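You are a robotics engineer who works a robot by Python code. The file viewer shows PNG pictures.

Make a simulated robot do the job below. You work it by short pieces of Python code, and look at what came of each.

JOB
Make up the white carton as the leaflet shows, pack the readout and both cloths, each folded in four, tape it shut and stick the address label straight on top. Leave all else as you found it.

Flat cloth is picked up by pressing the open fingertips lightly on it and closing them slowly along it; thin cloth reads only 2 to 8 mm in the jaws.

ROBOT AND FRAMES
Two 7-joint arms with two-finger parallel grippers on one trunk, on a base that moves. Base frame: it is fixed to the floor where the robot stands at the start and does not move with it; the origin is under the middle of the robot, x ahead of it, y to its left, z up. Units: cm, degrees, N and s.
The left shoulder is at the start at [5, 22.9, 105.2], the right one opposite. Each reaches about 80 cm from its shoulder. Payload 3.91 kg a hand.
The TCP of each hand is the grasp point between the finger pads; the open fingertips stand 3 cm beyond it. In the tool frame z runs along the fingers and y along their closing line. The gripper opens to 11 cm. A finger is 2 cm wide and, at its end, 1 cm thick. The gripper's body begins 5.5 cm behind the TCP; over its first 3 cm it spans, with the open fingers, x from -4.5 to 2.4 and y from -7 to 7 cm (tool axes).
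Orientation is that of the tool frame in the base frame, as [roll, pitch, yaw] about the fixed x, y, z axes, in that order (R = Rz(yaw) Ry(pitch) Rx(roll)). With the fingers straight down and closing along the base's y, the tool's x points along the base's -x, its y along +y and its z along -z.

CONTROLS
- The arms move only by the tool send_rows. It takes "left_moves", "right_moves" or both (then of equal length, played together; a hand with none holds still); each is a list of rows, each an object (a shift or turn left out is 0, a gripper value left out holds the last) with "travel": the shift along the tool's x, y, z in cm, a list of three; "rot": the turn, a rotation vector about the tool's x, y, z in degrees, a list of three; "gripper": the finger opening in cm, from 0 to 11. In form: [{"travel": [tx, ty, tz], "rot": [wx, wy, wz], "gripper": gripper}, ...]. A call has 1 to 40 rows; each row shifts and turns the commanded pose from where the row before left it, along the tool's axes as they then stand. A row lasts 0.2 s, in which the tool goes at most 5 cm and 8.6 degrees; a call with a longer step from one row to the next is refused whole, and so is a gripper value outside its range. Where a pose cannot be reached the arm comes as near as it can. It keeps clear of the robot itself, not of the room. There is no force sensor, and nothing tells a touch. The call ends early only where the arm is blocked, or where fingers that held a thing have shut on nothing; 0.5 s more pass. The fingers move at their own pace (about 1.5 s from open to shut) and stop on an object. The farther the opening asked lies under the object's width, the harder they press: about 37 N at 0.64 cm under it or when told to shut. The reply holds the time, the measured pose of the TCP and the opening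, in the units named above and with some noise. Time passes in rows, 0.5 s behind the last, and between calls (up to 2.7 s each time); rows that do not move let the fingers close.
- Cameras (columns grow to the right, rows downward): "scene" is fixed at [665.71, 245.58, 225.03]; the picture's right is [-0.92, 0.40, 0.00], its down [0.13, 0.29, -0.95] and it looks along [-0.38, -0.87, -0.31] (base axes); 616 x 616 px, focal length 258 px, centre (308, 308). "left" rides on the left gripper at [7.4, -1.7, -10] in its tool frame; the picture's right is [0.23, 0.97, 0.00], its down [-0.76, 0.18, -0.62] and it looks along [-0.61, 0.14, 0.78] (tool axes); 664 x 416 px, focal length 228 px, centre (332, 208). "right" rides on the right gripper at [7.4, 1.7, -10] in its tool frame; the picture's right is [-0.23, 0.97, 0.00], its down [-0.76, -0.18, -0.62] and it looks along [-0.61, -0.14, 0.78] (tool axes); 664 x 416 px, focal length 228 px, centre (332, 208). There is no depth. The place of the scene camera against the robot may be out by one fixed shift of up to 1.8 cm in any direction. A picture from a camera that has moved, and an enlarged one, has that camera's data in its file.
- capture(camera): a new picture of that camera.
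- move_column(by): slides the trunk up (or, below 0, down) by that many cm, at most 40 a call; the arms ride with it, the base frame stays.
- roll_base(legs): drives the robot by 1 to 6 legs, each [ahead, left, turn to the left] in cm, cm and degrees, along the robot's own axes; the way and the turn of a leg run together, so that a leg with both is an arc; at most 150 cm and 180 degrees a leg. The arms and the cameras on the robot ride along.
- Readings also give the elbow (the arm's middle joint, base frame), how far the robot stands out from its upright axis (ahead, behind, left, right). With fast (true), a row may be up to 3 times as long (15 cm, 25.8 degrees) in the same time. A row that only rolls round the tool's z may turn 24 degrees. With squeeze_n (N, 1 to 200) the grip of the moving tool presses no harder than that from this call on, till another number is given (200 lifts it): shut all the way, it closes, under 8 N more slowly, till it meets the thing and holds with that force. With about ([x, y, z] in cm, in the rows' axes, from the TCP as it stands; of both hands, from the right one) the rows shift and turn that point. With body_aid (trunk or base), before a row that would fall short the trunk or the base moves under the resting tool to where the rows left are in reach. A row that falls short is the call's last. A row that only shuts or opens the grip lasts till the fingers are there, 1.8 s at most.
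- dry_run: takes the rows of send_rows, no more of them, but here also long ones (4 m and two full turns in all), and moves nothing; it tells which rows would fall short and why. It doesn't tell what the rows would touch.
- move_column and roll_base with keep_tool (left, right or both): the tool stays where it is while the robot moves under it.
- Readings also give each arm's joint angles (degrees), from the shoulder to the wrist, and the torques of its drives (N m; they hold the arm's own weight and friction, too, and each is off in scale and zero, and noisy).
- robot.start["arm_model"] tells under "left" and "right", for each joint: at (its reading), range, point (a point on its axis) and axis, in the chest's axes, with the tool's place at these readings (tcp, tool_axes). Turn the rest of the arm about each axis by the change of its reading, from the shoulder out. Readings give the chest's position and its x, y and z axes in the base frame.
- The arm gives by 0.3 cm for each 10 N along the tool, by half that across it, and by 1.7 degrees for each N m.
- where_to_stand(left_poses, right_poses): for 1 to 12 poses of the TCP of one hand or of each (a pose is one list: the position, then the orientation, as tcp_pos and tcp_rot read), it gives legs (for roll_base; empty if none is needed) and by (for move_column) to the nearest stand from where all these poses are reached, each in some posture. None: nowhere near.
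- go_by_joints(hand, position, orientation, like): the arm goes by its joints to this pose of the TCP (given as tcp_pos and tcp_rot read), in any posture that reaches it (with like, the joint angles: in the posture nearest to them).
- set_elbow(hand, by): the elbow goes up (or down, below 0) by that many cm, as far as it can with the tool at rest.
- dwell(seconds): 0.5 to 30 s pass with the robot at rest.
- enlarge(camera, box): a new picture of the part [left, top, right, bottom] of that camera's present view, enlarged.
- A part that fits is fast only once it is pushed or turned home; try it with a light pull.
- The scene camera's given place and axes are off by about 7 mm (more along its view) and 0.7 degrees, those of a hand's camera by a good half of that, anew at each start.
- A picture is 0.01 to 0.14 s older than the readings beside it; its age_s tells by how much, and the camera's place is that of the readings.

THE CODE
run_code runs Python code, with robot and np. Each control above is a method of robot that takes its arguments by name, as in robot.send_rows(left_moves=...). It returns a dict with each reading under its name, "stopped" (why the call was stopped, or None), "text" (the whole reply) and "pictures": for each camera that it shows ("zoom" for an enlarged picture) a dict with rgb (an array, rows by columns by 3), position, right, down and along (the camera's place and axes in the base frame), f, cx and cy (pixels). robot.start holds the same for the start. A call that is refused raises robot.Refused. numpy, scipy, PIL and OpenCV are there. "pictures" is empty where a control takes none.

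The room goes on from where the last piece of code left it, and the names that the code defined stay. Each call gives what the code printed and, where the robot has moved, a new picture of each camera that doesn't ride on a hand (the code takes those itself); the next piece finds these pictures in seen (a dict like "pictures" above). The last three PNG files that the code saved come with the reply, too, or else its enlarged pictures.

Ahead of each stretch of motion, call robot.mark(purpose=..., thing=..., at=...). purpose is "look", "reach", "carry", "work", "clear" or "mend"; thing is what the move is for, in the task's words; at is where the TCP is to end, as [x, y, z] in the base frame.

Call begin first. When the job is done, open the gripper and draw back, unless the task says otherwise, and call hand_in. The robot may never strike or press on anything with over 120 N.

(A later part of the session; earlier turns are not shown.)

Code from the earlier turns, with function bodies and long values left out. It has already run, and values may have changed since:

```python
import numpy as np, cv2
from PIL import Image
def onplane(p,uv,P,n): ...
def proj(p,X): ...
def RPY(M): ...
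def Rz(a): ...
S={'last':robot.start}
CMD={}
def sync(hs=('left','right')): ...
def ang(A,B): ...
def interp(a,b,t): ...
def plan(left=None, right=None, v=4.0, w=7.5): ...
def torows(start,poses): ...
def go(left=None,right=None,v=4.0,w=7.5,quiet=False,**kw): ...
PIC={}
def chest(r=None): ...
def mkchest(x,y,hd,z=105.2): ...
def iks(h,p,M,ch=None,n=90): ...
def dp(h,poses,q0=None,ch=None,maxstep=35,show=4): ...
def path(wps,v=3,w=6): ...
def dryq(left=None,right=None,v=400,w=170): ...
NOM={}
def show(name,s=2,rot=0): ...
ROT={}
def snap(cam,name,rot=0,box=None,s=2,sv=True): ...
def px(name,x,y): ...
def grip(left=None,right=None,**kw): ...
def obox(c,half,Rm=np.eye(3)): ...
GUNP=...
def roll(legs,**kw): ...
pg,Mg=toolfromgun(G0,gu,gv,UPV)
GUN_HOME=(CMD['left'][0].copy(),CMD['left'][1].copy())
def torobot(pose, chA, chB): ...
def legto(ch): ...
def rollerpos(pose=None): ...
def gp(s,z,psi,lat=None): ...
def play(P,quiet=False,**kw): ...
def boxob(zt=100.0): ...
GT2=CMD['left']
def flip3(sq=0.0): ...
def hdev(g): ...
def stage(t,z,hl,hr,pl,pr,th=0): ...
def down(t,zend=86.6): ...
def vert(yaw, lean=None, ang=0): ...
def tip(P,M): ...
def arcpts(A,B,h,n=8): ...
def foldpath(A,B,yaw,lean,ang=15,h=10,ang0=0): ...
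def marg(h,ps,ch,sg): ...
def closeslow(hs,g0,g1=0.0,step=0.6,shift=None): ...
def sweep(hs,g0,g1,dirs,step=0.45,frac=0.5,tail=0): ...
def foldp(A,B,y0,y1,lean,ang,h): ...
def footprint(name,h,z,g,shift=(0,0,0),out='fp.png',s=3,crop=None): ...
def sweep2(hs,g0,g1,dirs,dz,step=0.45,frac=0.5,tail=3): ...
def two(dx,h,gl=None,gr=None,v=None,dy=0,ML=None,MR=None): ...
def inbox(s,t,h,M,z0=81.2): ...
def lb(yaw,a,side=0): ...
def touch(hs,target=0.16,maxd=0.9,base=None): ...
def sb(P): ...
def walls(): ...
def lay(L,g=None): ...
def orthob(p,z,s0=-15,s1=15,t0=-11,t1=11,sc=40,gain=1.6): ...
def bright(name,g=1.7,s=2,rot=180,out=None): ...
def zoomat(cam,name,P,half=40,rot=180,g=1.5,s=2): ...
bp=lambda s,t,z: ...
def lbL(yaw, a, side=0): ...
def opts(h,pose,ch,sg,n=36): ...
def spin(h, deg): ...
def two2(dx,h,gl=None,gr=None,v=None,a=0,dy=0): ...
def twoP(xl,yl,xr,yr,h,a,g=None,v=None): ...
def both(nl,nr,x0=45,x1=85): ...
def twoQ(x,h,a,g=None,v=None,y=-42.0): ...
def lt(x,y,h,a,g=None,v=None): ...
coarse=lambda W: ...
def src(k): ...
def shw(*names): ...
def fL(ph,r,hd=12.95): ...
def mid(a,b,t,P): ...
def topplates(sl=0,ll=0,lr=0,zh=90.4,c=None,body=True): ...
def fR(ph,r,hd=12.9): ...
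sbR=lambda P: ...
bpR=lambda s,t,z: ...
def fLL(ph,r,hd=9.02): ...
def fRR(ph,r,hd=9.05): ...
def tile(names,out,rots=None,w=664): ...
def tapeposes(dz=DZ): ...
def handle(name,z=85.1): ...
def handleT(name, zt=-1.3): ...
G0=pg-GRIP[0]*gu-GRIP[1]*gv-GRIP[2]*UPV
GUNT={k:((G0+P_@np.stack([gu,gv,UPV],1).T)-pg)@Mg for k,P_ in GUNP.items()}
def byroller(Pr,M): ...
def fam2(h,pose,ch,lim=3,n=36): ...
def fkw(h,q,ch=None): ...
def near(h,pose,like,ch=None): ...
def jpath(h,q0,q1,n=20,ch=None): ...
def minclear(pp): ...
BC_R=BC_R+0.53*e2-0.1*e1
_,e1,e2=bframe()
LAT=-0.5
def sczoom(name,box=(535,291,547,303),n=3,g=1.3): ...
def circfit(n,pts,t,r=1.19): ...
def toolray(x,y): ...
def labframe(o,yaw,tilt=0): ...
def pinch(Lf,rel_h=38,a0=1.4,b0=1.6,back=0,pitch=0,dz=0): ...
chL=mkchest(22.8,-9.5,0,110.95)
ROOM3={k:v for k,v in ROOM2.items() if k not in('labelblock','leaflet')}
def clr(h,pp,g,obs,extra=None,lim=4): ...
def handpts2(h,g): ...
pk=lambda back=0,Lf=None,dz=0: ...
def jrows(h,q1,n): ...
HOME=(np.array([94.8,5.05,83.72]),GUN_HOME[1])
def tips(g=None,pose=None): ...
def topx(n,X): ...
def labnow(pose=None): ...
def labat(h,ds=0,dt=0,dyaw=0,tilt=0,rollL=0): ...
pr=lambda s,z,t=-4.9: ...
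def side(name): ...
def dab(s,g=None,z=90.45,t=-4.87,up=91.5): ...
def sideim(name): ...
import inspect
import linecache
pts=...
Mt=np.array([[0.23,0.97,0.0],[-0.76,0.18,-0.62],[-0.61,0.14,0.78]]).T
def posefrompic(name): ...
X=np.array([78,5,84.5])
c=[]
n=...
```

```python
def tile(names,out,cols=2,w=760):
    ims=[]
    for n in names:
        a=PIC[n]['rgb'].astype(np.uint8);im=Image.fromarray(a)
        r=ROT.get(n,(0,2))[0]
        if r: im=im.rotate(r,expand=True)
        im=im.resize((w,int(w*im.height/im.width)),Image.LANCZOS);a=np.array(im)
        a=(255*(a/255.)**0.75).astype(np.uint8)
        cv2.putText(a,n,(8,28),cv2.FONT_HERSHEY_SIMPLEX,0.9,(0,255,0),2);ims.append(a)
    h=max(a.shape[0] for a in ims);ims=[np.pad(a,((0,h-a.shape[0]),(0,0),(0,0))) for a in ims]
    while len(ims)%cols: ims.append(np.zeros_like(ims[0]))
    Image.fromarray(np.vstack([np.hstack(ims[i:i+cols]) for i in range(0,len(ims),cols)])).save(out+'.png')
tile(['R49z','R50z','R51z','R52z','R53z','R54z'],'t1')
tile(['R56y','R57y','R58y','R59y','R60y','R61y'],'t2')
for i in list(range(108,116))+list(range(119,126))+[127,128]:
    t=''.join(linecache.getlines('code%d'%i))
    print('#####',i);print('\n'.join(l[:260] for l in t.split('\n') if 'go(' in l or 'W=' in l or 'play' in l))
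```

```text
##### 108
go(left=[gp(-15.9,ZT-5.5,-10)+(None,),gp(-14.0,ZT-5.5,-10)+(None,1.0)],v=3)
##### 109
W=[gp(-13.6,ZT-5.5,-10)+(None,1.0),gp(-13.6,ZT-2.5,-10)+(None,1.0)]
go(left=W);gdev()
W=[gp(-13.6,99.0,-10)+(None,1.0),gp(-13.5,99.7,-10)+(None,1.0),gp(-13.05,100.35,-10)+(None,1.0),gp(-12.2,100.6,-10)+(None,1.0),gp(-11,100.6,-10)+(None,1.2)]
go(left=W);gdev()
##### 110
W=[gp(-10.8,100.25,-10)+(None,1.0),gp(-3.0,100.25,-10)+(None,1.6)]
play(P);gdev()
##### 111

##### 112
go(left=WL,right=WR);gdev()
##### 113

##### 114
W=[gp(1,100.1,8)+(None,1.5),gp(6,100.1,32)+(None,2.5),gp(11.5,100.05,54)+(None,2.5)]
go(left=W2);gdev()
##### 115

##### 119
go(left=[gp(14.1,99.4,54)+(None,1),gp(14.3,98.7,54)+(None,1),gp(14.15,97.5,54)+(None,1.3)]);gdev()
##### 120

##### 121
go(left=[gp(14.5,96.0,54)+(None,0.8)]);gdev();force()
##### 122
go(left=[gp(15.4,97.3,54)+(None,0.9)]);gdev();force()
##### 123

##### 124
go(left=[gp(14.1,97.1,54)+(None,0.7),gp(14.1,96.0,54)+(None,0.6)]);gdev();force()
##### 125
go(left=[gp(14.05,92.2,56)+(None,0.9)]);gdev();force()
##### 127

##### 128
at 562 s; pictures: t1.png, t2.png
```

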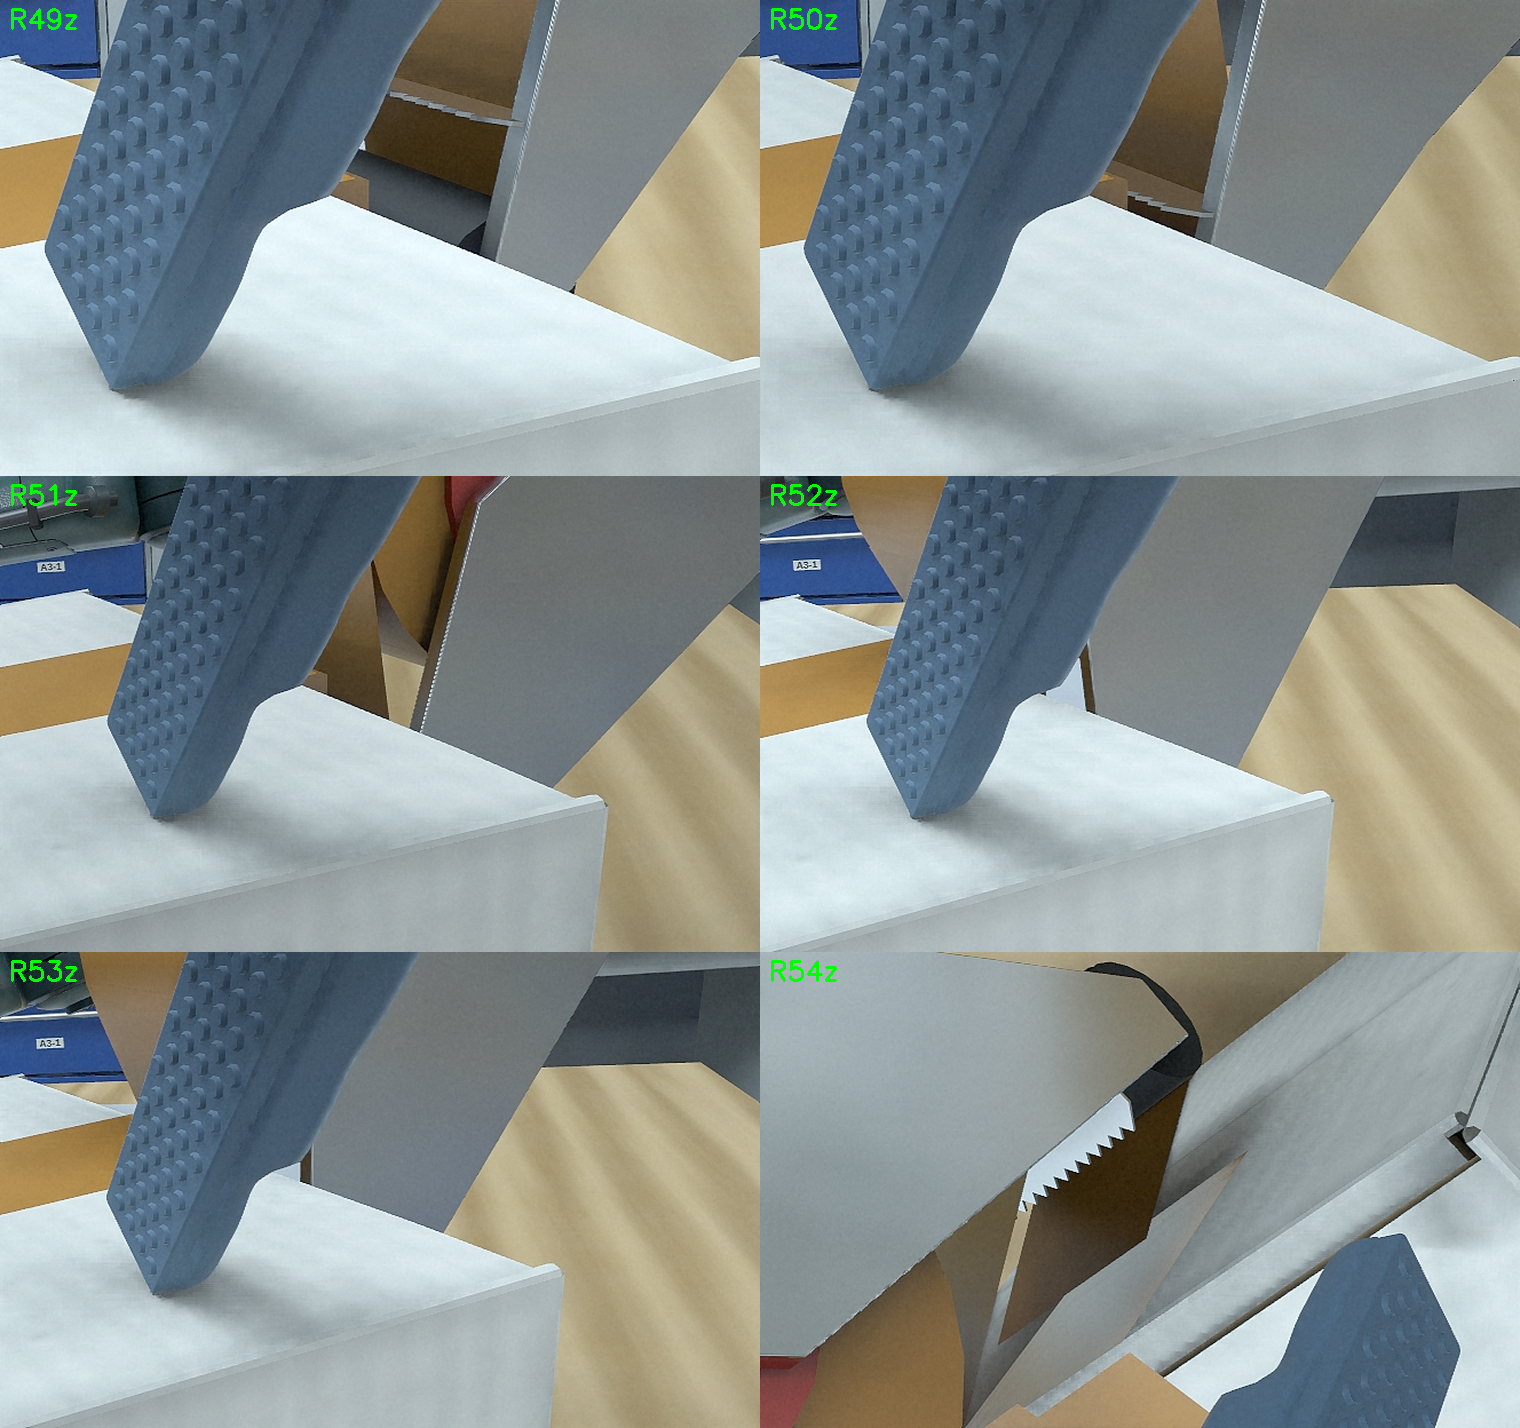

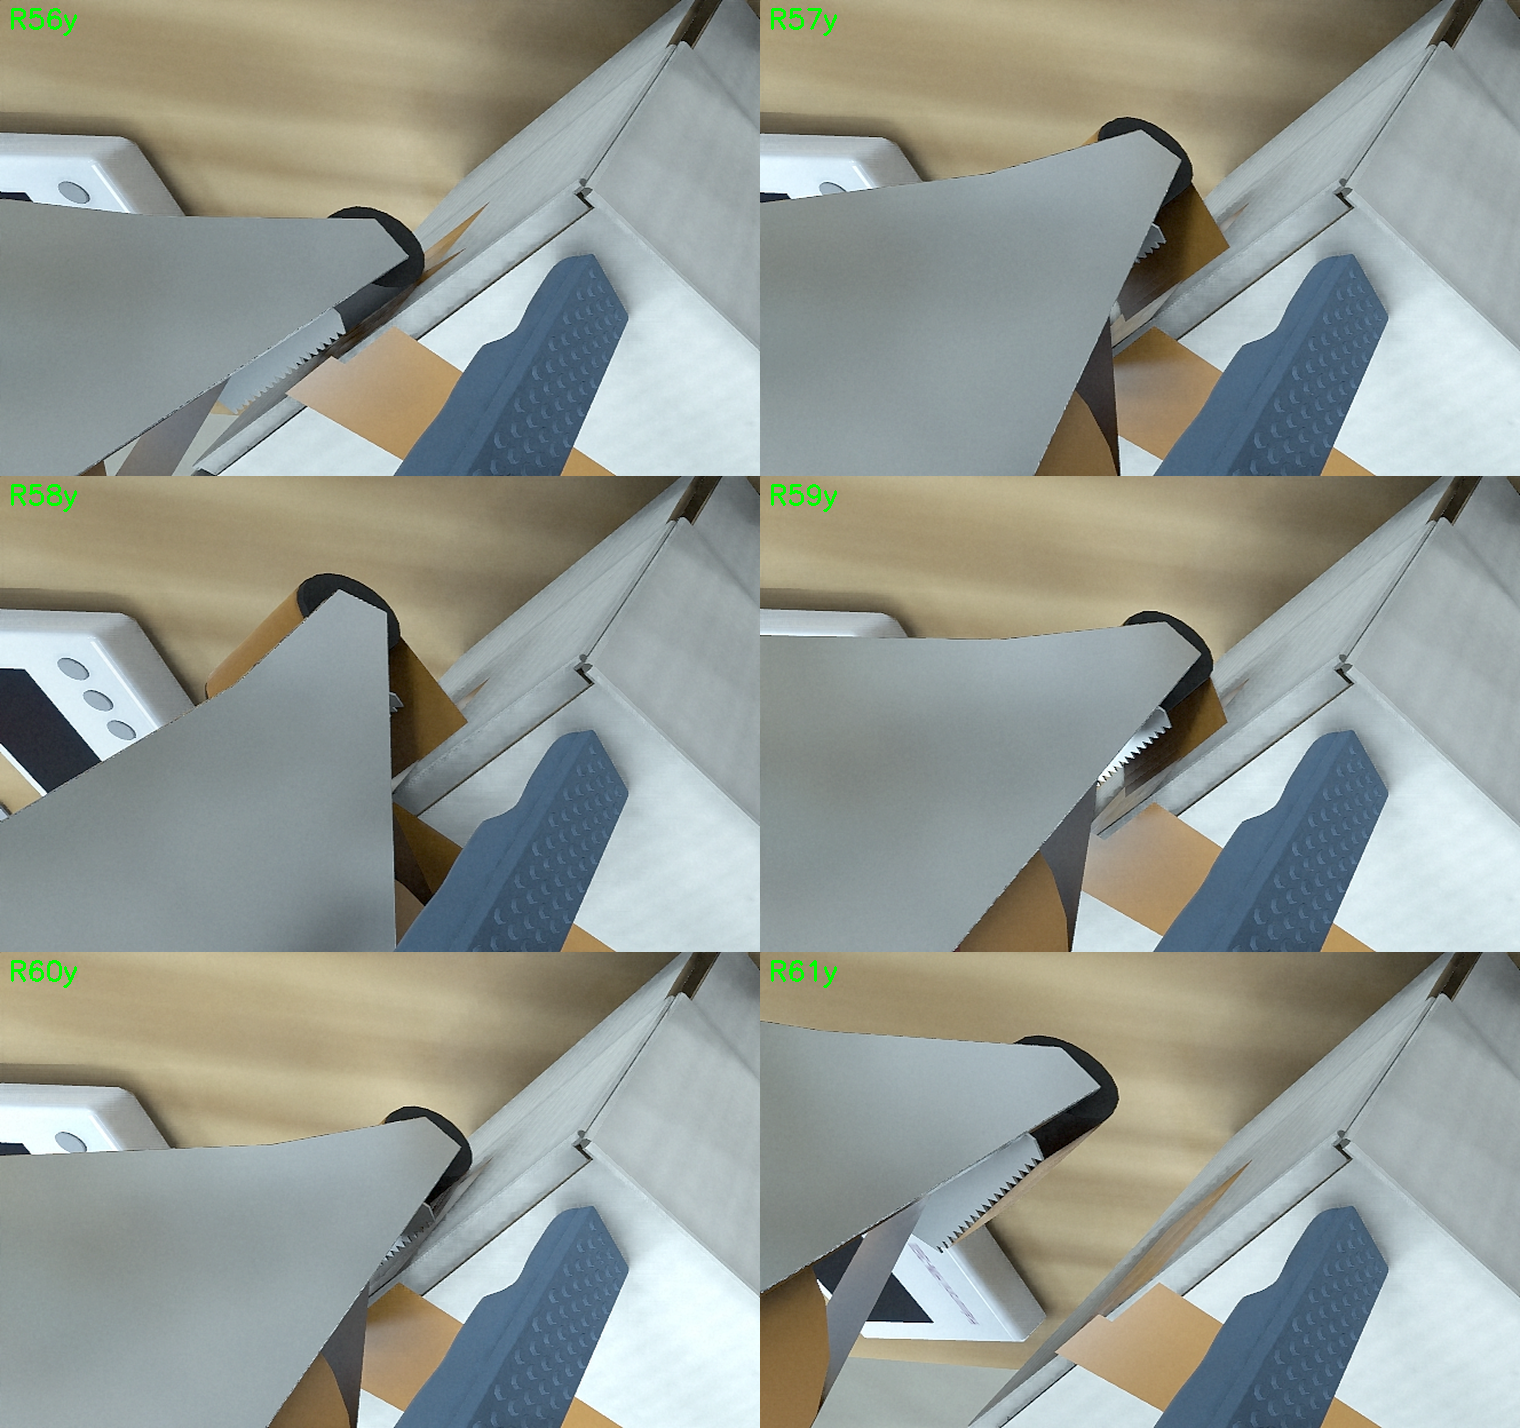

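```python
sync()
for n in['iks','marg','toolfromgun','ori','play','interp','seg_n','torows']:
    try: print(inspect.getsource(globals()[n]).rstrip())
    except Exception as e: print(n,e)
print([ (j['range']) for j in robot.start['arm_model']['left']['joints']] if 'joints' in robot.start['arm_model']['left'] else robot.start['arm_model']['left'])
LAT=-0.3
TP=[gp(-16.5,93,-14),gp(-14.2,85.1,-14),gp(-14.2,90,-18),gp(-12,92,-25),gp(-9,91.8,-40),gp(-8.7,91.3,-55)]
for x,y,hd in((0.7,-9.65,0),(5,-9.5,0),(10,-9.5,0),(5,-20,0),(10,-20,0),(0,-20,0),(10,0,0),(5,0,0),(10,-30,20),(10,-20,20)):
    for z in(105,111,118):
        ch=mkchest(x,y,hd,z);o=[]
        for sg in(1,-1):
            m=[]
            for q in TP:
                Q,E,mg=iks('left',*q,ch,n=36);k=[i for i in range(len(Q)) if np.sign(Q[i,5])==sg and E[i,2]>92]
                m.append(round(max(mg[k])) if k else None)
            o.append(m)
        print((x,y,hd,z),o)
```

```text
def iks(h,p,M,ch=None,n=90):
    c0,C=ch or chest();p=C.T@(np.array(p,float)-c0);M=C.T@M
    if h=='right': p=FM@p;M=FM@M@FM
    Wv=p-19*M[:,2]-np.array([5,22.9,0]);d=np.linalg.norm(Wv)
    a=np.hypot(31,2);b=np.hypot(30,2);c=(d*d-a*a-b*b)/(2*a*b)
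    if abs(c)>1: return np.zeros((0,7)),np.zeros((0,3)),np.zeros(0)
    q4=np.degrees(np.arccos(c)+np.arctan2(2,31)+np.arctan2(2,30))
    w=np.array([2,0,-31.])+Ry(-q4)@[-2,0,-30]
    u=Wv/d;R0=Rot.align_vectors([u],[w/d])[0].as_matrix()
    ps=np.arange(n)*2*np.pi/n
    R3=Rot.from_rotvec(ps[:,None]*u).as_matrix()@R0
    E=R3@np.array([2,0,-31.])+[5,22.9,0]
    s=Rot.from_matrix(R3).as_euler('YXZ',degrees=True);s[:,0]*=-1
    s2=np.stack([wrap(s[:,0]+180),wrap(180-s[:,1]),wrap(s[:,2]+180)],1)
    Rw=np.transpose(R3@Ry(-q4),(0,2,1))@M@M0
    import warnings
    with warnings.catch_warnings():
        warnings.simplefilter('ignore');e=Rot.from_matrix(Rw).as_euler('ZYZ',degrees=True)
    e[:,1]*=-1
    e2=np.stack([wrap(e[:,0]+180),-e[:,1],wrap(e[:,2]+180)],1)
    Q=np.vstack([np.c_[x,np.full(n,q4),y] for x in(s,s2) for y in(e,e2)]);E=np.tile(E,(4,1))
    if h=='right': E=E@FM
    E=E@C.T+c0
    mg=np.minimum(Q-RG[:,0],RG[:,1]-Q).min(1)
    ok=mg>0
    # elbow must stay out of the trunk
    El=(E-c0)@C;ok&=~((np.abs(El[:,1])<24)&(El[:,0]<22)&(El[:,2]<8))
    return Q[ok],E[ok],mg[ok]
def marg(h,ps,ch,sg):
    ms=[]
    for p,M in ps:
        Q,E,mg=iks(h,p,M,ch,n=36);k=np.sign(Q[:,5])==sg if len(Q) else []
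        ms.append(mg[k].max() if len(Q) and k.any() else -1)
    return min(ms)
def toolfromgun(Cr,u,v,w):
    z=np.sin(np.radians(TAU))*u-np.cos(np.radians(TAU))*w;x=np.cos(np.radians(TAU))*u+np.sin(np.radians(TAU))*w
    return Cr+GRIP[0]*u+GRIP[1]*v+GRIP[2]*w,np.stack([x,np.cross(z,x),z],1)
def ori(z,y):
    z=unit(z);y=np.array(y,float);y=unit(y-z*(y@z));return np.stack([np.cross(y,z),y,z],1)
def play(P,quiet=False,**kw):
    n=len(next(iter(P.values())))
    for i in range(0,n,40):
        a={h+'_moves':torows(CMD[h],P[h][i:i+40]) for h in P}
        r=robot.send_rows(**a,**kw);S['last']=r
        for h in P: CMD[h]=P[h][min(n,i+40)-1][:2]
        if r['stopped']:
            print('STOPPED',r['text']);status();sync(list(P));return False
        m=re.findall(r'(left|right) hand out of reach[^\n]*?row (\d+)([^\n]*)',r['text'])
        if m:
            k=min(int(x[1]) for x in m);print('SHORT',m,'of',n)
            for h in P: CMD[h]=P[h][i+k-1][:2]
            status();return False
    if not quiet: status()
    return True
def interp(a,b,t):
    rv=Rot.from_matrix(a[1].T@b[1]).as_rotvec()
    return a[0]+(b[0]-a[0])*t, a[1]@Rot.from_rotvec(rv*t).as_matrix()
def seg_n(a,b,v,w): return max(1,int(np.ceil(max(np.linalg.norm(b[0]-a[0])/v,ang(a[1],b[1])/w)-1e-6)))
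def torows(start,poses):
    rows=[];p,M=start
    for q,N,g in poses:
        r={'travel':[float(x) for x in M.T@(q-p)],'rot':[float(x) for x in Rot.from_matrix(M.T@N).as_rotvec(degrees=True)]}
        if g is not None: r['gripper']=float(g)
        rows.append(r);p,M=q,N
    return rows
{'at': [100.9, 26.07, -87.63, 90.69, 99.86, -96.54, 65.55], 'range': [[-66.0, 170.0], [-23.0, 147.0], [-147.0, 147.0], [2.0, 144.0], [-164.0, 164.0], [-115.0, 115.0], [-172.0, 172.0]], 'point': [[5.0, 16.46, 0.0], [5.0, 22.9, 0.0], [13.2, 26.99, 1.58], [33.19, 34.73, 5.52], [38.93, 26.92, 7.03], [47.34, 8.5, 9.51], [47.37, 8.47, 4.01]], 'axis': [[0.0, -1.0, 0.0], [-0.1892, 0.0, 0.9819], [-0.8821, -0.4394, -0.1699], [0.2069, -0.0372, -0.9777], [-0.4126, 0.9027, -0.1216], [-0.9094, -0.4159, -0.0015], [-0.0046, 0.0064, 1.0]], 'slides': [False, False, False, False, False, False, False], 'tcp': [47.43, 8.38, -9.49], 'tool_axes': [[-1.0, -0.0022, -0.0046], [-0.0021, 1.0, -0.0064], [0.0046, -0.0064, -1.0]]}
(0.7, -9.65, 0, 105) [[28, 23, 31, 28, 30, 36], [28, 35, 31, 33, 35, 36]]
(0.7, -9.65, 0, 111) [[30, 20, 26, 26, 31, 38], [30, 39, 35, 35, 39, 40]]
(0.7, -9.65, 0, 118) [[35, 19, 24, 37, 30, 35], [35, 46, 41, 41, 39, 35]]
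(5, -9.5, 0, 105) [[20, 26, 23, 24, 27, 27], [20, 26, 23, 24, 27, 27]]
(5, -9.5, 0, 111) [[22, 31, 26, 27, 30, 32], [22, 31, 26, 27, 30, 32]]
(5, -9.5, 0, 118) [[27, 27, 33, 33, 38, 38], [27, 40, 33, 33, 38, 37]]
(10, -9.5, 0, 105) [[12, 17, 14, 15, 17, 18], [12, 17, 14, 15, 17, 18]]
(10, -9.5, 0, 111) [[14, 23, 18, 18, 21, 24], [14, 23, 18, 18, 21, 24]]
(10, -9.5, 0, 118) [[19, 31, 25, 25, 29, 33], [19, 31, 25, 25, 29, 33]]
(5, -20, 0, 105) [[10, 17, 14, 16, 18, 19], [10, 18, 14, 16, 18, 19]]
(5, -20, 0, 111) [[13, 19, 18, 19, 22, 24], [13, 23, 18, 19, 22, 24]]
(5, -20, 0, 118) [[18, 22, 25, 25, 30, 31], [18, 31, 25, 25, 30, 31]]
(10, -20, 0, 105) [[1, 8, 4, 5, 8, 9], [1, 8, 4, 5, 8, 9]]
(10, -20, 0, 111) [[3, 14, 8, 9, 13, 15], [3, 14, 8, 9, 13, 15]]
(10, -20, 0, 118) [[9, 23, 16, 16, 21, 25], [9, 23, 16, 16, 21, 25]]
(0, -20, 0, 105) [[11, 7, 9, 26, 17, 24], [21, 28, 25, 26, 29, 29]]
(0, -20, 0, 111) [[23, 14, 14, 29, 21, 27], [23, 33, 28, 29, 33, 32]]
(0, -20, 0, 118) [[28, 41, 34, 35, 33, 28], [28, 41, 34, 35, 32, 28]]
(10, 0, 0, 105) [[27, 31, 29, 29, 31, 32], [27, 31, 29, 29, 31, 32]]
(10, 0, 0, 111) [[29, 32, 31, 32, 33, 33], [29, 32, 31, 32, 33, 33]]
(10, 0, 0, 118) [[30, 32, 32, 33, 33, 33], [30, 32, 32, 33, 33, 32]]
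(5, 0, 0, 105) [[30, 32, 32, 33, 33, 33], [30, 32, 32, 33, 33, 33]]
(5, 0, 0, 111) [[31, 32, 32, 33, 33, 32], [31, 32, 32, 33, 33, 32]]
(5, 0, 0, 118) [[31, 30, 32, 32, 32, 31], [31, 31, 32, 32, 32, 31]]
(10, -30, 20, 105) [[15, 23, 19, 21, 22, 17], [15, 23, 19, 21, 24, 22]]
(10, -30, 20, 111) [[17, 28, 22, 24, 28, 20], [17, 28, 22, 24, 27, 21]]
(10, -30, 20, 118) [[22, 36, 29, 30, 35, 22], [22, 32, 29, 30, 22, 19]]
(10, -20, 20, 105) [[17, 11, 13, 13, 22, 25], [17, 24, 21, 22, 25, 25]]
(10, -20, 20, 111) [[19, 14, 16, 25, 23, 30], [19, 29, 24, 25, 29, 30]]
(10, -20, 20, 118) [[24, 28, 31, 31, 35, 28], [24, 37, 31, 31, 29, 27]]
at 562 s; pictures: none, as the robot has not moved
```

```python
def fam3(h,pose,ch,lim=8,n=36,zmin=95):
    Q,E,mg=iks(h,*pose,ch,n=n)
    k=[i for i in np.argsort(E[:,2]) if mg[i]>lim and E[i,2]>zmin]
    for sg in(1,-1):
        for i in [i for i in k if np.sign(Q[i,5])==sg][::2]: print('    ',np.round(Q[i]),np.round(E[i]),round(mg[i]))
for b in((2,-9.5,0,111),(6,0,0,111)):
    ch=mkchest(*b);print(b)
    for i in(1,3,5):
        print(' pose',i,'wrist',(TP[i][0]-19*TP[i][1][:,2]).round(1));fam3('left',TP[i],ch)
print('grip');fam3('left',HOME,chL)
```

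```text
(2, -9.5, 0, 111)
 pose 1 wrist [38.7 -4.  95.4]
     [ 61.  26. -87. 107.  73.  29. 153.] [32. 25. 97.] 19
     [  79.   24. -107.  107.   88.   45.  148.] [ 35.  24. 105.] 24
     [  94.   17. -125.  107.   99.   61.  150.] [ 37.  21. 112.] 22
     [  61.   26.  -87.  107. -107.  -29.  -27.] [32. 25. 97.] 37
     [  79.   24. -107.  107.  -92.  -45.  -32.] [ 35.  24. 105.] 37
     [  94.   17. -125.  107.  -81.  -61.  -30.] [ 37.  21. 112.] 22
 pose 3 wrist [ 39.1  -3.9 100.8]
     [ 59.  26. -76. 111.  62.  15. 155.] [32. 25. 97.] 17
     [ 77.  27. -96. 111.  84.  31. 143.] [ 35.  26. 105.] 29
     [  95.   23. -115.  111.   95.   48.  143.] [ 36.  24. 113.] 29
     [ 109.   14. -131.  111.  104.   64.  146.] [ 36.  19. 120.] 16
     [  59.   26.  -76.  111. -118.  -15.  -25.] [32. 25. 97.] 33
     [ 77.  27. -96. 111. -96. -31. -37.] [ 35.  26. 105.] 33
     [  95.   23. -115.  111.  -85.  -48.  -37.] [ 36.  24. 113.] 32
     [ 109.   14. -131.  111.  -76.  -64.  -34.] [ 36.  19. 120.] 16
 pose 5 wrist [39.1 -3.9 94.7]
     [ 61.  26. -87. 106.  31.  21. 155.] [32. 25. 97.] 17
     [  78.   24. -107.  106.   64.   33.  130.] [ 35.  24. 104.] 38
     [  93.   17. -125.  106.   81.   49.  123.] [ 37.  21. 111.] 22
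     [  61.   26.  -87.  106. -149.  -21.  -25.] [32. 25. 97.] 15
     [  78.   24. -107.  106. -116.  -33.  -50.] [ 35.  24. 104.] 38
     [  93.   17. -125.  106.  -99.  -49.  -57.] [ 37.  21. 111.] 22
(6, 0, 0, 111)
 pose 1 wrist [38.7 -4.  95.4]
     [ 65.   9. -95. 101.  95.  34. 130.] [39. 26. 98.] 32
     [  80.    6. -110.  101.  104.   50.  134.] [ 41.  24. 105.] 29
     [  94.   -1. -123.  101.  113.   65.  140.] [ 42.  21. 112.] 22
     [ 106.  -10. -135.  101.  123.   79.  148.] [ 40.  16. 118.] 12
     [ 65.   9. -95. 101. -85. -34. -50.] [39. 26. 98.] 32
     [  80.    6. -110.  101.  -76.  -50.  -46.] [ 41.  24. 105.] 29
     [  94.   -1. -123.  101.  -67.  -65.  -40.] [ 42.  21. 112.] 22
     [ 106.  -10. -135.  101.  -57.  -79.  -32.] [ 40.  16. 118.] 12
 pose 3 wrist [ 39.1  -3.9 100.8]
     [ 64.   9. -85. 105. 100.  21. 115.] [39. 26. 98.] 32
     [  80.    9. -100.  105.  105.   37.  122.] [ 41.  26. 105.] 32
     [  95.    4. -114.  105.  112.   52.  129.] [ 42.  23. 113.] 27
     [ 109.   -4. -126.  105.  120.   67.  137.] [ 41.  19. 120.] 19
     [ 121.  -14. -137.  105.  129.   80.  147.] [ 37.  14. 125.] 9
     [ 64.   9. -85. 105. -80. -21. -65.] [39. 26. 98.] 32
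     [  80.    9. -100.  105.  -75.  -37.  -58.] [ 41.  26. 105.] 32
     [  95.    4. -114.  105.  -68.  -52.  -51.] [ 42.  23. 113.] 27
     [ 109.   -4. -126.  105.  -60.  -67.  -43.] [ 41.  19. 120.] 19
     [ 121.  -14. -137.  105.  -51.  -80.  -33.] [ 37.  14. 125.] 9
 pose 5 wrist [39.1 -3.9 94.7]
     [ 65.   9. -95. 100.  69.  19. 116.] [39. 26. 98.] 32
     [  79.    6. -110.  100.   88.   34.  109.] [ 41.  24. 105.] 29
     [  93.   -1. -124.  100.   99.   50.  111.] [ 42.  21. 111.] 22
     [ 105.  -10. -136.  100.  110.   65.  115.] [ 41.  16. 117.] 11
     [  65.    9.  -95.  100. -111.  -19.  -64.] [39. 26. 98.] 32
     [  79.    6. -110.  100.  -92.  -34.  -71.] [ 41.  24. 105.] 29
     [  93.   -1. -124.  100.  -81.  -50.  -69.] [ 42.  21. 111.] 22
     [ 105.  -10. -136.  100.  -70.  -65.  -65.] [ 41.  16. 117.] 11
grip
     [ 68. -13.  14.  25. 152.  67.  22.] [ 57.   7. 101.] 10
     [  73.    0.  -54.   25. -145.   66.   37.] [ 58.  12. 103.] 19
     [  77.    2.  -74.   25. -127.   63.   41.] [ 58.  13. 104.] 23
     [  81.    2.  -93.   25. -109.   59.   43.] [ 58.  13. 106.] 23
     [  85.    1. -113.   25.  -90.   55.   44.] [ 59.  12. 107.] 23
     [  88.   -1. -133.   25.  -70.   51.   43.] [ 59.  11. 109.] 14
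     [  68.   -9.   -5.   25.  -10.  -68. -154.] [ 57.   8. 101.] 14
     [  68.   -7.  -15.   25.   -1.  -69. -152.] [ 57.   9. 101.] 16
     [  69.   -5.  -25.   25.    8.  -68. -149.] [ 57.  10. 101.] 18
     [  71.   -1.  -44.   25.   26.  -67. -145.] [ 58.  11. 102.] 22
     [  75.    1.  -64.   25.   44.  -65. -141.] [ 58.  12. 104.] 23
     [  79.    2.  -83.   25.   62.  -61. -138.] [ 58.  13. 105.] 23
     [  83.    2. -103.   25.   80.  -57. -136.] [ 59.  13. 107.] 23
     [  87.    0. -123.   25.  100.  -53. -136.] [ 59.  12. 108.] 23
at 562 s; pictures: none, as the robot has not moved
```

```python
chA=chest();chL=mkchest(23.2,-9.5,0,110.95);chT=mkchest(2.5,-9.5,0,110.95)
print(GT2,ang(GT2[1],HOME[1]))
ROOM4={k:v for k,v in ROOM3.items() if k not in('label','chest')}
GUNOB=obox([88.5,4.5,83.6],[16,6,3],Rz(14))
# 1 reach
l0=torobot(CMD['left'],chL,chA);r0=torobot(CMD['right'],chL,chA);print(l0[0],r0[0])
preG=(GT2[0]+np.array([-2.2,-0.5,8.0]),GT2[1])
pp=path([l0,(np.array([82,-1,101.]),interp(l0,preG,0.65)[1]),preG])
clr('left',pp,6,dict(ROOM4,gun=GUNOB),None,5)
dp('left',pp+path([preG,GT2])[1:],S['last']['left_joint angles'],chL,show=5)
# 2 carry
hov=(HOME[0]+np.array([-3,5,16]),HOME[1]);qh=near('left',hov,[103,22,-105,54,-94,71,47],chL)[0];print('hover q',qh.round())
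hovT=torobot(hov,chT,chL);print(hovT[0],rollerpos(hovT))
clr('left',path([hov,hovT]),2.2,ROOM4,GUNT,8)
for rd in((-17,97,-10,2),(-16,100,0,6),(-14,101,8,10),(-10,102,15,14)):
    R_=gp(*rd)
    for like in([80,24,-107,107,-92,-35,-30],[95,25,-115,110,-88,-45,-25]):
        q2,E2,m2=near('left',R_,like,chT);J=jpath('left',qh,q2,16,chT);pp=[x[:2] for x in J]
        print(rd,q2.round(),E2.round(),round(m2),[sb(rollerpos(x)).round().tolist() for x in pp[::4]]);clr('left',pp,2.2,dict(ROOM4,chest=obox(chT[0]+[5,0,0],[12,16,14],chT[1])),GUNT,7)
# 3 brace
MB=vert(-100,-100,35);brace=lambda z,s=-9.6,t=-7.2: tip(bpR(s,t,z),MB)
print('brace',brace(91.5)[0],RPY(MB));fam3('right',brace(91.5),chT)
```

```text
(array([94.47, 10.03, 83.65]), array([[ 0.87,  0.24,  0.44],
       [ 0.21, -0.97,  0.11],
       [ 0.45, -0.  , -0.89]])) 0.0
[ 62.44 -14.47 106.39] [ 62.39 -32.84  99.24]
left {'finger-gun': (1.9, 15)} of 16
left way found, least margin 21
   0 [ 62. -14. 106.] [ 136.    0. -108.  102.  -74.   76.  109.] [ 50.  12. 133.] 23
   5 [ 73.  -7. 103.] [ 120.   13. -108.   96.  -90.   79.   95.] [ 55.  19. 126.] 36
   10 [84.  1. 99.] [ 115.   17. -118.   79.  -89.   67.   75.] [ 56.  21. 123.] 29
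   15 [92. 10. 92.] [ 103.   16. -126.   55.  -83.   55.   54.] [ 58.  20. 117.] 21
   18 [94. 10. 84.] [  90.   10. -125.   37.  -81.   49.   46.] [ 59.  17. 110.] 22
hover q [ 103.   21. -105.   56.  -95.   70.   51.]
[71.1  10.05 99.72] [50.53  9.15 99.  ]
left {'roll-box': (5.4, 3), 'blade-box': (7.9, 0), 'plate-box': (6.4, 1)} of 8
(-17, 97, -10, 2) [  93.   30. -100.  123.  -64.  -40.  -42.] [ 35.  27. 112.] 21 [[-5.0, 25.0, 99.0], [-4.0, 23.0, 93.0], [-6.0, 14.0, 89.0], [-11.0, 5.0, 91.0], [-17.0, 2.0, 97.0]]
left {'finger-box': (4.2, 3), 'roller-table': (5.4, 8), 'roller-box': (-3.3, 11), 'roll-box': (-0.3, 8), 'blade-box': (-1.7, 10), 'plate-box': (-1.7, 9), 'handle-box': (4.3, 4)} of 17
(-17, 97, -10, 2) [  99.   29. -106.  123.  -64.  -44.  -39.] [ 35.  27. 115.] 21 [[-5.0, 25.0, 99.0], [-4.0, 23.0, 93.0], [-5.0, 14.0, 90.0], [-11.0, 5.0, 91.0], [-17.0, 2.0, 97.0]]
left {'finger-box': (4.9, 3), 'roller-table': (6.1, 8), 'roller-box': (-3.0, 11), 'roll-box': (0.3, 7), 'blade-box': (-1.9, 10), 'plate-box': (-1.8, 9), 'handle-box': (5.0, 4)} of 17
(-16, 100, 0, 6) [ 101.   39. -100.  125.  -61.  -38.  -27.] [ 32.  32. 115.] 19 [[-5.0, 25.0, 99.0], [-4.0, 23.0, 94.0], [-6.0, 16.0, 92.0], [-11.0, 9.0, 94.0], [-16.0, 6.0, 100.0]]
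left {'finger-box': (5.8, 3), 'roller-box': (-0.3, 11), 'roll-box': (3.1, 8), 'blade-box': (1.0, 10), 'plate-box': (1.5, 9), 'handle-box': (6.1, 4)} of 17
(-16, 100, 0, 6) [ 109.   38. -109.  125.  -62.  -44.  -21.] [ 32.  31. 119.] 19 [[-5.0, 25.0, 99.0], [-4.0, 23.0, 95.0], [-5.0, 16.0, 93.0], [-10.0, 9.0, 95.0], [-16.0, 6.0, 100.0]]
left {'finger-box': (6.4, 2), 'roller-box': (0.3, 11), 'roll-box': (3.9, 8), 'blade-box': (1.7, 10), 'plate-box': (2.0, 9)} of 17
(-14, 101, 8, 10) [ 103.   49. -100.  124.  -67.  -33.   -9.] [ 29.  35. 115.] 20 [[-5.0, 25.0, 99.0], [-4.0, 24.0, 95.0], [-5.0, 19.0, 93.0], [-9.0, 13.0, 95.0], [-14.0, 10.0, 101.0]]
left {'finger-box': (6.4, 2), 'roller-box': (2.9, 12), 'roll-box': (5.4, 8), 'blade-box': (4.0, 11), 'plate-box': (4.2, 10)} of 17
(-14, 101, 8, 10) [ 115.   46. -114.  124.  -67.  -41.   -3.] [ 29.  35. 120.] 20 [[-5.0, 25.0, 99.0], [-3.0, 24.0, 95.0], [-4.0, 19.0, 94.0], [-8.0, 13.0, 96.0], [-14.0, 10.0, 101.0]]
left {'roller-box': (3.4, 12), 'roll-box': (6.1, 8), 'blade-box': (4.6, 11), 'plate-box': (4.8, 10)} of 17
(-10, 102, 15, 14) [ 83.  55. -75. 117. -89. -16.  17.] [ 27.  38. 109.] 27 [[-5.0, 25.0, 99.0], [-5.0, 24.0, 94.0], [-5.0, 21.0, 93.0], [-7.0, 17.0, 95.0], [-10.0, 14.0, 102.0]]
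left {'finger-box': (5.8, 3), 'roller-box': (5.7, 13), 'roll-box': (5.4, 2), 'blade-box': (6.2, 11), 'plate-box': (5.9, 5), 'handle-box': (6.7, 3)} of 17
(-10, 102, 15, 14) [ 95.  56. -90. 117. -86. -23.  17.] [ 26.  38. 113.] 27 [[-5.0, 25.0, 99.0], [-4.0, 25.0, 95.0], [-4.0, 22.0, 93.0], [-6.0, 17.0, 96.0], [-10.0, 14.0, 102.0]]
left {'finger-box': (6.9, 3), 'roller-box': (6.2, 13), 'roll-box': (5.9, 2), 'blade-box': (6.9, 11), 'plate-box': (6.8, 10)} of 17
brace [ 58.41 -24.11  93.96] [-180.   35. -100.]
     [  56.   27.  -32.   81. -104.   95.  135.] [ 32. -46.  97.] 20
     [ 66.  37. -53.  81. -89.  82. 136.] [ 32. -50. 102.] 33
     [ 81.  42. -78.  81. -73.  69. 134.] [ 32. -52. 107.] 38
     [  98.   41. -105.   81.  -55.   57.  128.] [ 32. -51. 114.] 42
     [ 112.   36. -130.   81.  -33.   48.  116.] [ 32. -49. 120.] 17
     [ 56.  27. -32.  81.  76. -95. -45.] [ 32. -46.  97.] 20
     [ 66.  37. -53.  81.  91. -82. -44.] [ 32. -50. 102.] 33
     [ 81.  42. -78.  81. 107. -69. -46.] [ 32. -52. 107.] 46
     [  98.   41. -105.   81.  125.  -57.  -52.] [ 32. -51. 114.] 39
     [ 112.   36. -130.   81.  147.  -48.  -64.] [ 32. -49. 120.] 17
at 562 s; pictures: none, as the robot has not moved
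```

```python
GH=(HOME[0]+[0,0,0.0],HOME[1])
preG=(GH[0]+np.array([-2.2,-0.5,8.0]),GH[1])
pp=path([l0,(np.array([81,-3,101.]),interp(l0,preG,0.65)[1]),preG])
clr('left',pp,6,dict(ROOM4,gun=GUNOB),None,5)
CH=obox(chT[0]+[5,0,0],[12,16,14],chT[1])
for lift in([-5,5,20],[-7,6,24]):
  hov=(HOME[0]+np.array(lift),HOME[1]);qh=near('left',hov,[110,28,-105,64,-94,80,50],chL)[0];print('hover q',qh.round())
  for rd in((-17,97,-10,2),(-17,99,-4,5),(-16,101,0,6)):
    R_=gp(*rd)
    q2,E2,m2=near('left',R_,[100,30,-108,120,-70,-45,-30],chT);J=jpath('left',qh,q2,16,chT);pp=[x[:2] for x in J]
    print(rd,q2.round(),E2.round(),round(m2),[sb(rollerpos(x)).round().tolist() for x in pp[::4]]);clr('left',pp,2.2,dict(ROOM4,chest=CH),GUNT,5)
bh=brace(96.5,-11,-9);bhA=torobot(bh,chA,chT)
pp=path([CMD['right'],bhA,torobot(brace(90.6),chA,chT)])
dp('right',pp,S['last']['right_joint angles'],None,show=3)
dryq(None,[(*bhA,None),(*torobot(brace(90.6),chA,chT),None)])
pT=[torobot(x,chT,chA) for x in pp];clr('right',pT,4,ROOM4,None,5)
```

```text
left {'finger-gun': (2.0, 14)} of 15
hover q [ 106.   24. -101.   62.  -96.   76.   52.]
(-17, 97, -10, 2) [ 103.   28. -109.  123.  -64.  -48.  -36.] [ 35.  26. 117.] 21 [[-7.0, 26.0, 103.0], [-5.0, 23.0, 96.0], [-6.0, 14.0, 92.0], [-12.0, 5.0, 93.0], [-17.0, 2.0, 97.0]]
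left {'roller-box': (-1.6, 10), 'roll-box': (2.7, 8), 'blade-box': (-0.2, 9), 'plate-box': (0.4, 9)} of 17
(-17, 99, -4, 5) [ 106.   35. -108.  126.  -61.  -45.  -30.] [ 33.  30. 118.] 18 [[-7.0, 26.0, 103.0], [-5.0, 24.0, 97.0], [-7.0, 16.0, 93.0], [-12.0, 8.0, 94.0], [-17.0, 5.0, 99.0]]
left {'roller-box': (0.4, 11), 'roll-box': (4.6, 8), 'blade-box': (1.9, 10), 'plate-box': (2.3, 9)} of 17
(-16, 101, 0, 6) [ 109.   38. -107.  125.  -60.  -42.  -22.] [ 32.  31. 119.] 19 [[-7.0, 26.0, 103.0], [-6.0, 24.0, 98.0], [-7.0, 17.0, 95.0], [-11.0, 9.0, 96.0], [-16.0, 6.0, 101.0]]
left {'roller-box': (2.2, 11), 'blade-box': (3.9, 10), 'plate-box': (4.4, 9)} of 17
hover q [ 113.   27. -104.   67.  -92.   78.   53.]
(-17, 97, -10, 2) [ 103.   28. -109.  123.  -64.  -48.  -36.] [ 35.  26. 117.] 21 [[-8.0, 28.0, 107.0], [-6.0, 25.0, 99.0], [-7.0, 16.0, 93.0], [-12.0, 6.0, 93.0], [-17.0, 2.0, 97.0]]
left {'roller-box': (-0.9, 11), 'roll-box': (3.8, 9), 'blade-box': (0.7, 10), 'plate-box': (1.4, 9)} of 17
(-17, 99, -4, 5) [ 106.   35. -108.  126.  -61.  -45.  -30.] [ 33.  30. 118.] 18 [[-8.0, 28.0, 107.0], [-6.0, 25.0, 100.0], [-7.0, 17.0, 95.0], [-12.0, 9.0, 95.0], [-17.0, 5.0, 99.0]]
left {'roller-box': (0.9, 11), 'blade-box': (2.7, 10), 'plate-box': (3.4, 10)} of 17
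(-16, 101, 0, 6) [ 109.   38. -107.  125.  -60.  -42.  -22.] [ 32.  31. 119.] 19 [[-8.0, 28.0, 107.0], [-7.0, 26.0, 101.0], [-7.0, 18.0, 96.0], [-12.0, 10.0, 97.0], [-16.0, 6.0, 101.0]]
left {'roller-box': (3.0, 11), 'blade-box': (4.9, 10)} of 17
right no continuous way at 2 [ 41.8 -32.1  99.2] from [ 65.  92. -85. 127.   9.  22. -20.]
DRY: every row is in reach
right {'finger-box': (-1.1, 19)} of 20
at 562 s; pictures: scene
```

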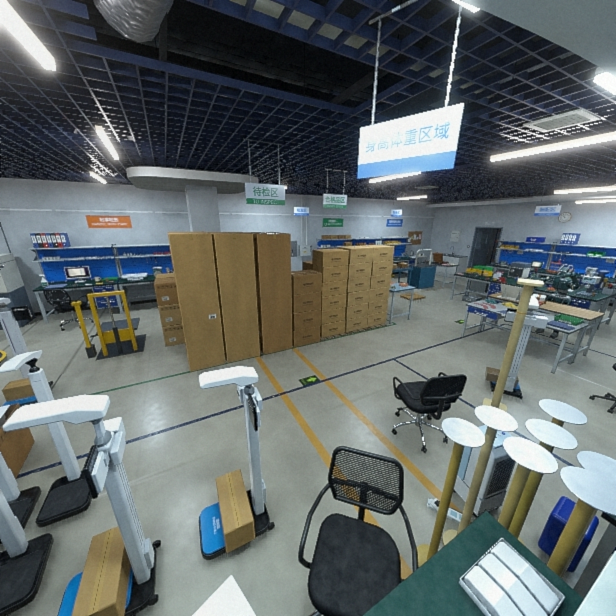

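```python
chT=mkchest(0.8,-9.5,0,110.95)
robot.mark(purpose='mend',thing='tape gun, to lengthen the short tail of the top tape',at=[float(x) for x in GH[0]])
roll([legto(chL)])
l0=CMD['left']
W=[(np.array([81,-3,101.]),interp(l0,preG,0.65)[1],6.0),(*preG,None)]
P=plan(W,v=4.5);clr('left',P['left'],6,dict(ROOM4,gun=GUNOB),None,5)
r=robot.dry_run(left_moves=torows(CMD['left'],plan(W+[(*GH,None)])['left']));print(r['text'])
if 'every row' in r['text']:
    play(P)
    snap('left','m1',0)
    GT_old=GT2;GT2=GH
    a=handle('m1');GT2=GT_old;b=handle('l12')
    Image.fromarray(np.vstack([a,b])).save('h.png')
```

```text
left [ 62.31 -14.5  106.39] [179.9 -27.9  15. ] open 8.03 | off cmd [0. 0. 0.] 0.0 | q [136.6, -0.2, -108.7, 102.2, -73.0, 75.3, 109.1] elbow [49.8, 11.39, 132.99]
right [ 62.25 -32.86  99.22] [-94.5   1.4 -31.8] open 7.96 | off cmd [0. 0. 0.] 0.0 | q [89.4, 93.9, -111.4, 126.4, 13.1, 26.8, -29.8] elbow [27.7, -63.52, 110.22]
t 563.6 base [22.99, -9.6, -0.2] chest [23.06, -9.55, 110.95] stopped None
left {'finger-gun': (2.0, 9)} of 10
every row is in reach
left [92.61  4.62 91.71] [-179.9  -26.9   13.5] open 6.03 | off cmd [ 0.01  0.07 -0.01] 0.2 | q [100.5, 9.3, -122.8, 48.4, -83.3, 57.6, 55.0] elbow [58.62, 16.71, 115.5]
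right [ 62.27 -32.87  99.25] [-94.5   1.4 -31.8] open 7.96 | off cmd [ 0.02 -0.01  0.03] 0.0 | q [89.4, 93.9, -111.4, 126.4, 13.1, 26.7, -29.8] elbow [27.8, -63.48, 110.2]
t 566.0 base [23.07, -9.49, 0.0] chest [23.07, -9.55, 110.96] stopped None
m1 [(np.float64(0.01), np.float64(2.02)), (np.float64(0.03), np.float64(2.0)), (np.float64(0.0), np.float64(2.0))] ends -4.02 8.68
l12 [(np.float64(0.01), np.float64(2.02)), (np.float64(0.01), np.float64(2.02)), (np.float64(0.0), np.float64(2.0))] ends -3.8 8.88
at 566 s; pictures: scene, m1.png, h.png
```

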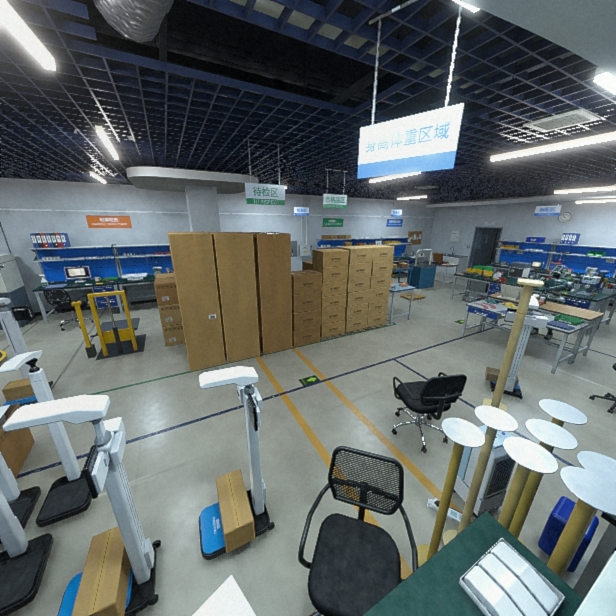

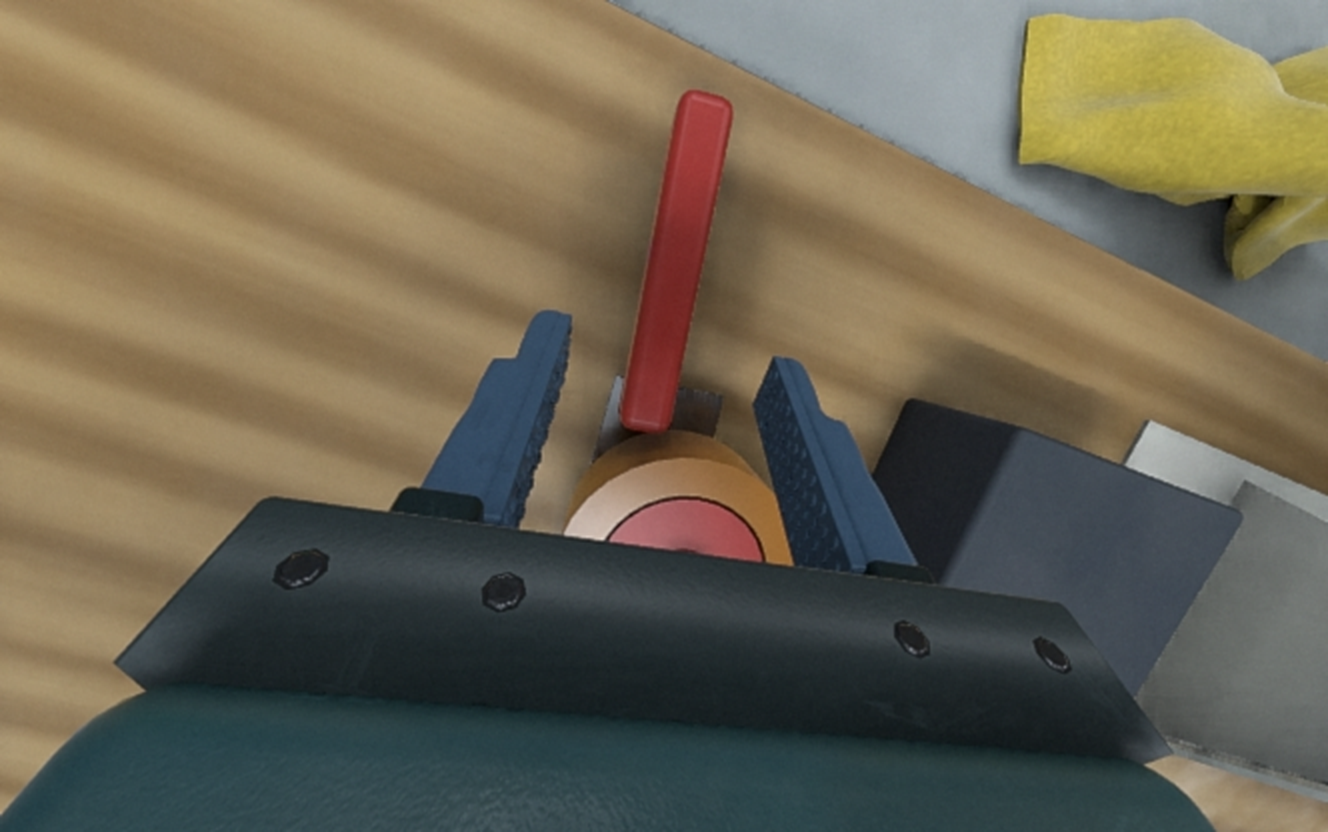

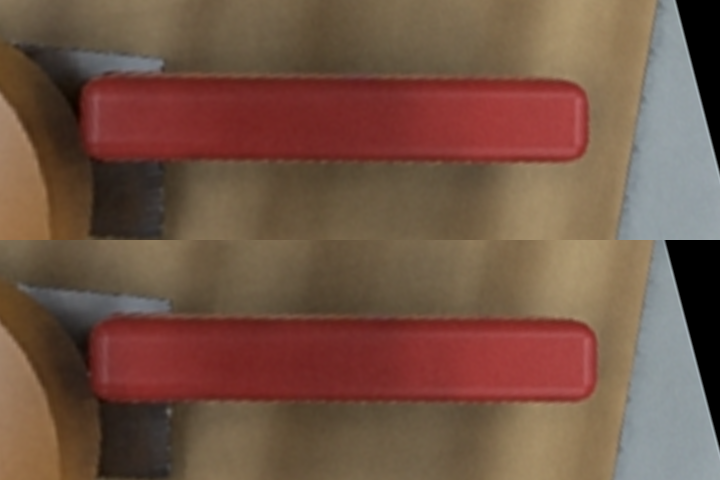

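```python
pgr=GH[0]-0.08*(Rz(13.8)@[0,1,0])-0.2*(Rz(13.8)@[1,0,0])
robot.mark(purpose='mend',thing='tape gun, gripping its handle',at=[float(x) for x in pgr])
go([(pgr+[-0.8,-0.2,3],GH[1],None,3),(pgr,GH[1],None,1.5)],quiet=True)
grip(left=0,squeeze_n=200)
snap('left','m2',rot=0,sv=False);handleT('m2');handleT('l13')
HOME2=(pgr.copy(),GH[1])
hov=(HOME2[0]+np.array([-6,6,21]),GH[1])
wl=[(pgr+[-1,0.5,5],GH[1],None,2.0),(*hov,None)]
P=plan(wl);clr('left',P['left'][2:],2.2,ROOM4,GUNT,6)
clr('left',path([hov,torobot(hov,chT,chL)]),2.2,ROOM4,GUNT,8)
r=robot.dry_run(left_moves=torows(CMD['left'],P['left']));print(r['text'])
if 'every row' in r['text'] and 1.9<S['last']['left_opening']<2.4:
    robot.mark(purpose='mend',thing='tape gun, to the near end wall of the carton',at=[float(x) for x in gp(-16,101,0,6)[0]])
    if play(P):
        roll([legto(chT)])
        snap('left','m3',rot=0,sv=False);handleT('m3')
        snap('right','m3r',rot=270,s=1.5)
```

```text
left [94.65  4.91 83.73] [-180.   -27.    13.5] open 2.18 | off cmd [ 0.03 -0.01  0.01] 0.2 | q [87.7, 2.4, -121.6, 29.7, -83.1, 52.6, 46.8] elbow [59.09, 13.01, 108.7]
right [ 62.29 -32.86  99.24] [-94.5   1.4 -31.8] open 7.96 | off cmd [0.04 0.   0.02] 0.0 | q [89.4, 93.9, -111.4, 126.4, 13.1, 26.8, -29.8] elbow [27.8, -63.48, 110.2]
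t 568.3 base [23.07, -9.49, 0.0] chest [23.09, -9.54, 110.96] stopped None
m2 [(-0.11, 2.12), (-0.1, 2.1), (-0.07, 2.1)] far end 8.8
l13 [(-0.14, 2.17), (-0.14, 2.12), (-0.11, 2.12)] far end 8.93
left {'finger-table': (4.8, 0), 'roller-table': (4.7, 0), 'roller-box': (2.2, 0), 'roll-table': (4.7, 0), 'roll-block': (5.3, 0), 'roll-box': (3.7, 2), 'blade-table': (4.7, 0), 'blade-box': (1.4, 0), 'plate-table': (4.4, 0), 'plate-box': (2.3, 0), 'handle-table': (5.5, 0)} of 6
left all clear of 9
every row is in reach
left [ 88.69  10.98 104.71] [-179.8  -27.5   13.4] open 2.18 | off cmd [ 0.07  0.06 -0.01] 0.6 | q [117.9, 23.5, -121.3, 66.2, -80.8, 66.5, 53.0] elbow [54.3, 24.18, 123.6]
right [ 62.33 -32.85  99.2 ] [-94.5   1.4 -31.8] open 7.96 | off cmd [ 0.08  0.01 -0.02] 0.0 | q [89.4, 94.0, -111.2, 126.4, 12.9, 26.7, -29.4] elbow [27.8, -63.51, 110.11]
t 570.4 base [23.07, -9.5, 0.0] chest [23.11, -9.53, 110.85] stopped None
left [ 66.5   10.97 104.7 ] [179.8 -27.1  13.6] open 2.18 | off cmd [0. 0. 0.] 0.0 | q [117.7, 23.5, -121.1, 65.8, -80.4, 66.7, 52.6] elbow [32.22, 24.2, 123.49]
right [ 40.14 -32.84  99.23] [-94.5   1.4 -31.8] open 7.96 | off cmd [0. 0. 0.] 0.0 | q [89.4, 94.0, -111.2, 126.4, 12.9, 26.7, -29.4] elbow [5.59, -63.51, 110.12]
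t 572.3 base [0.78, -9.47, -0.0] chest [0.92, -9.52, 110.86] stopped None
m3 [(-0.1, 2.1), (-0.09, 2.12), (-0.07, 2.1)] far end 8.8
at 572 s; pictures: scene, m3r.png
```

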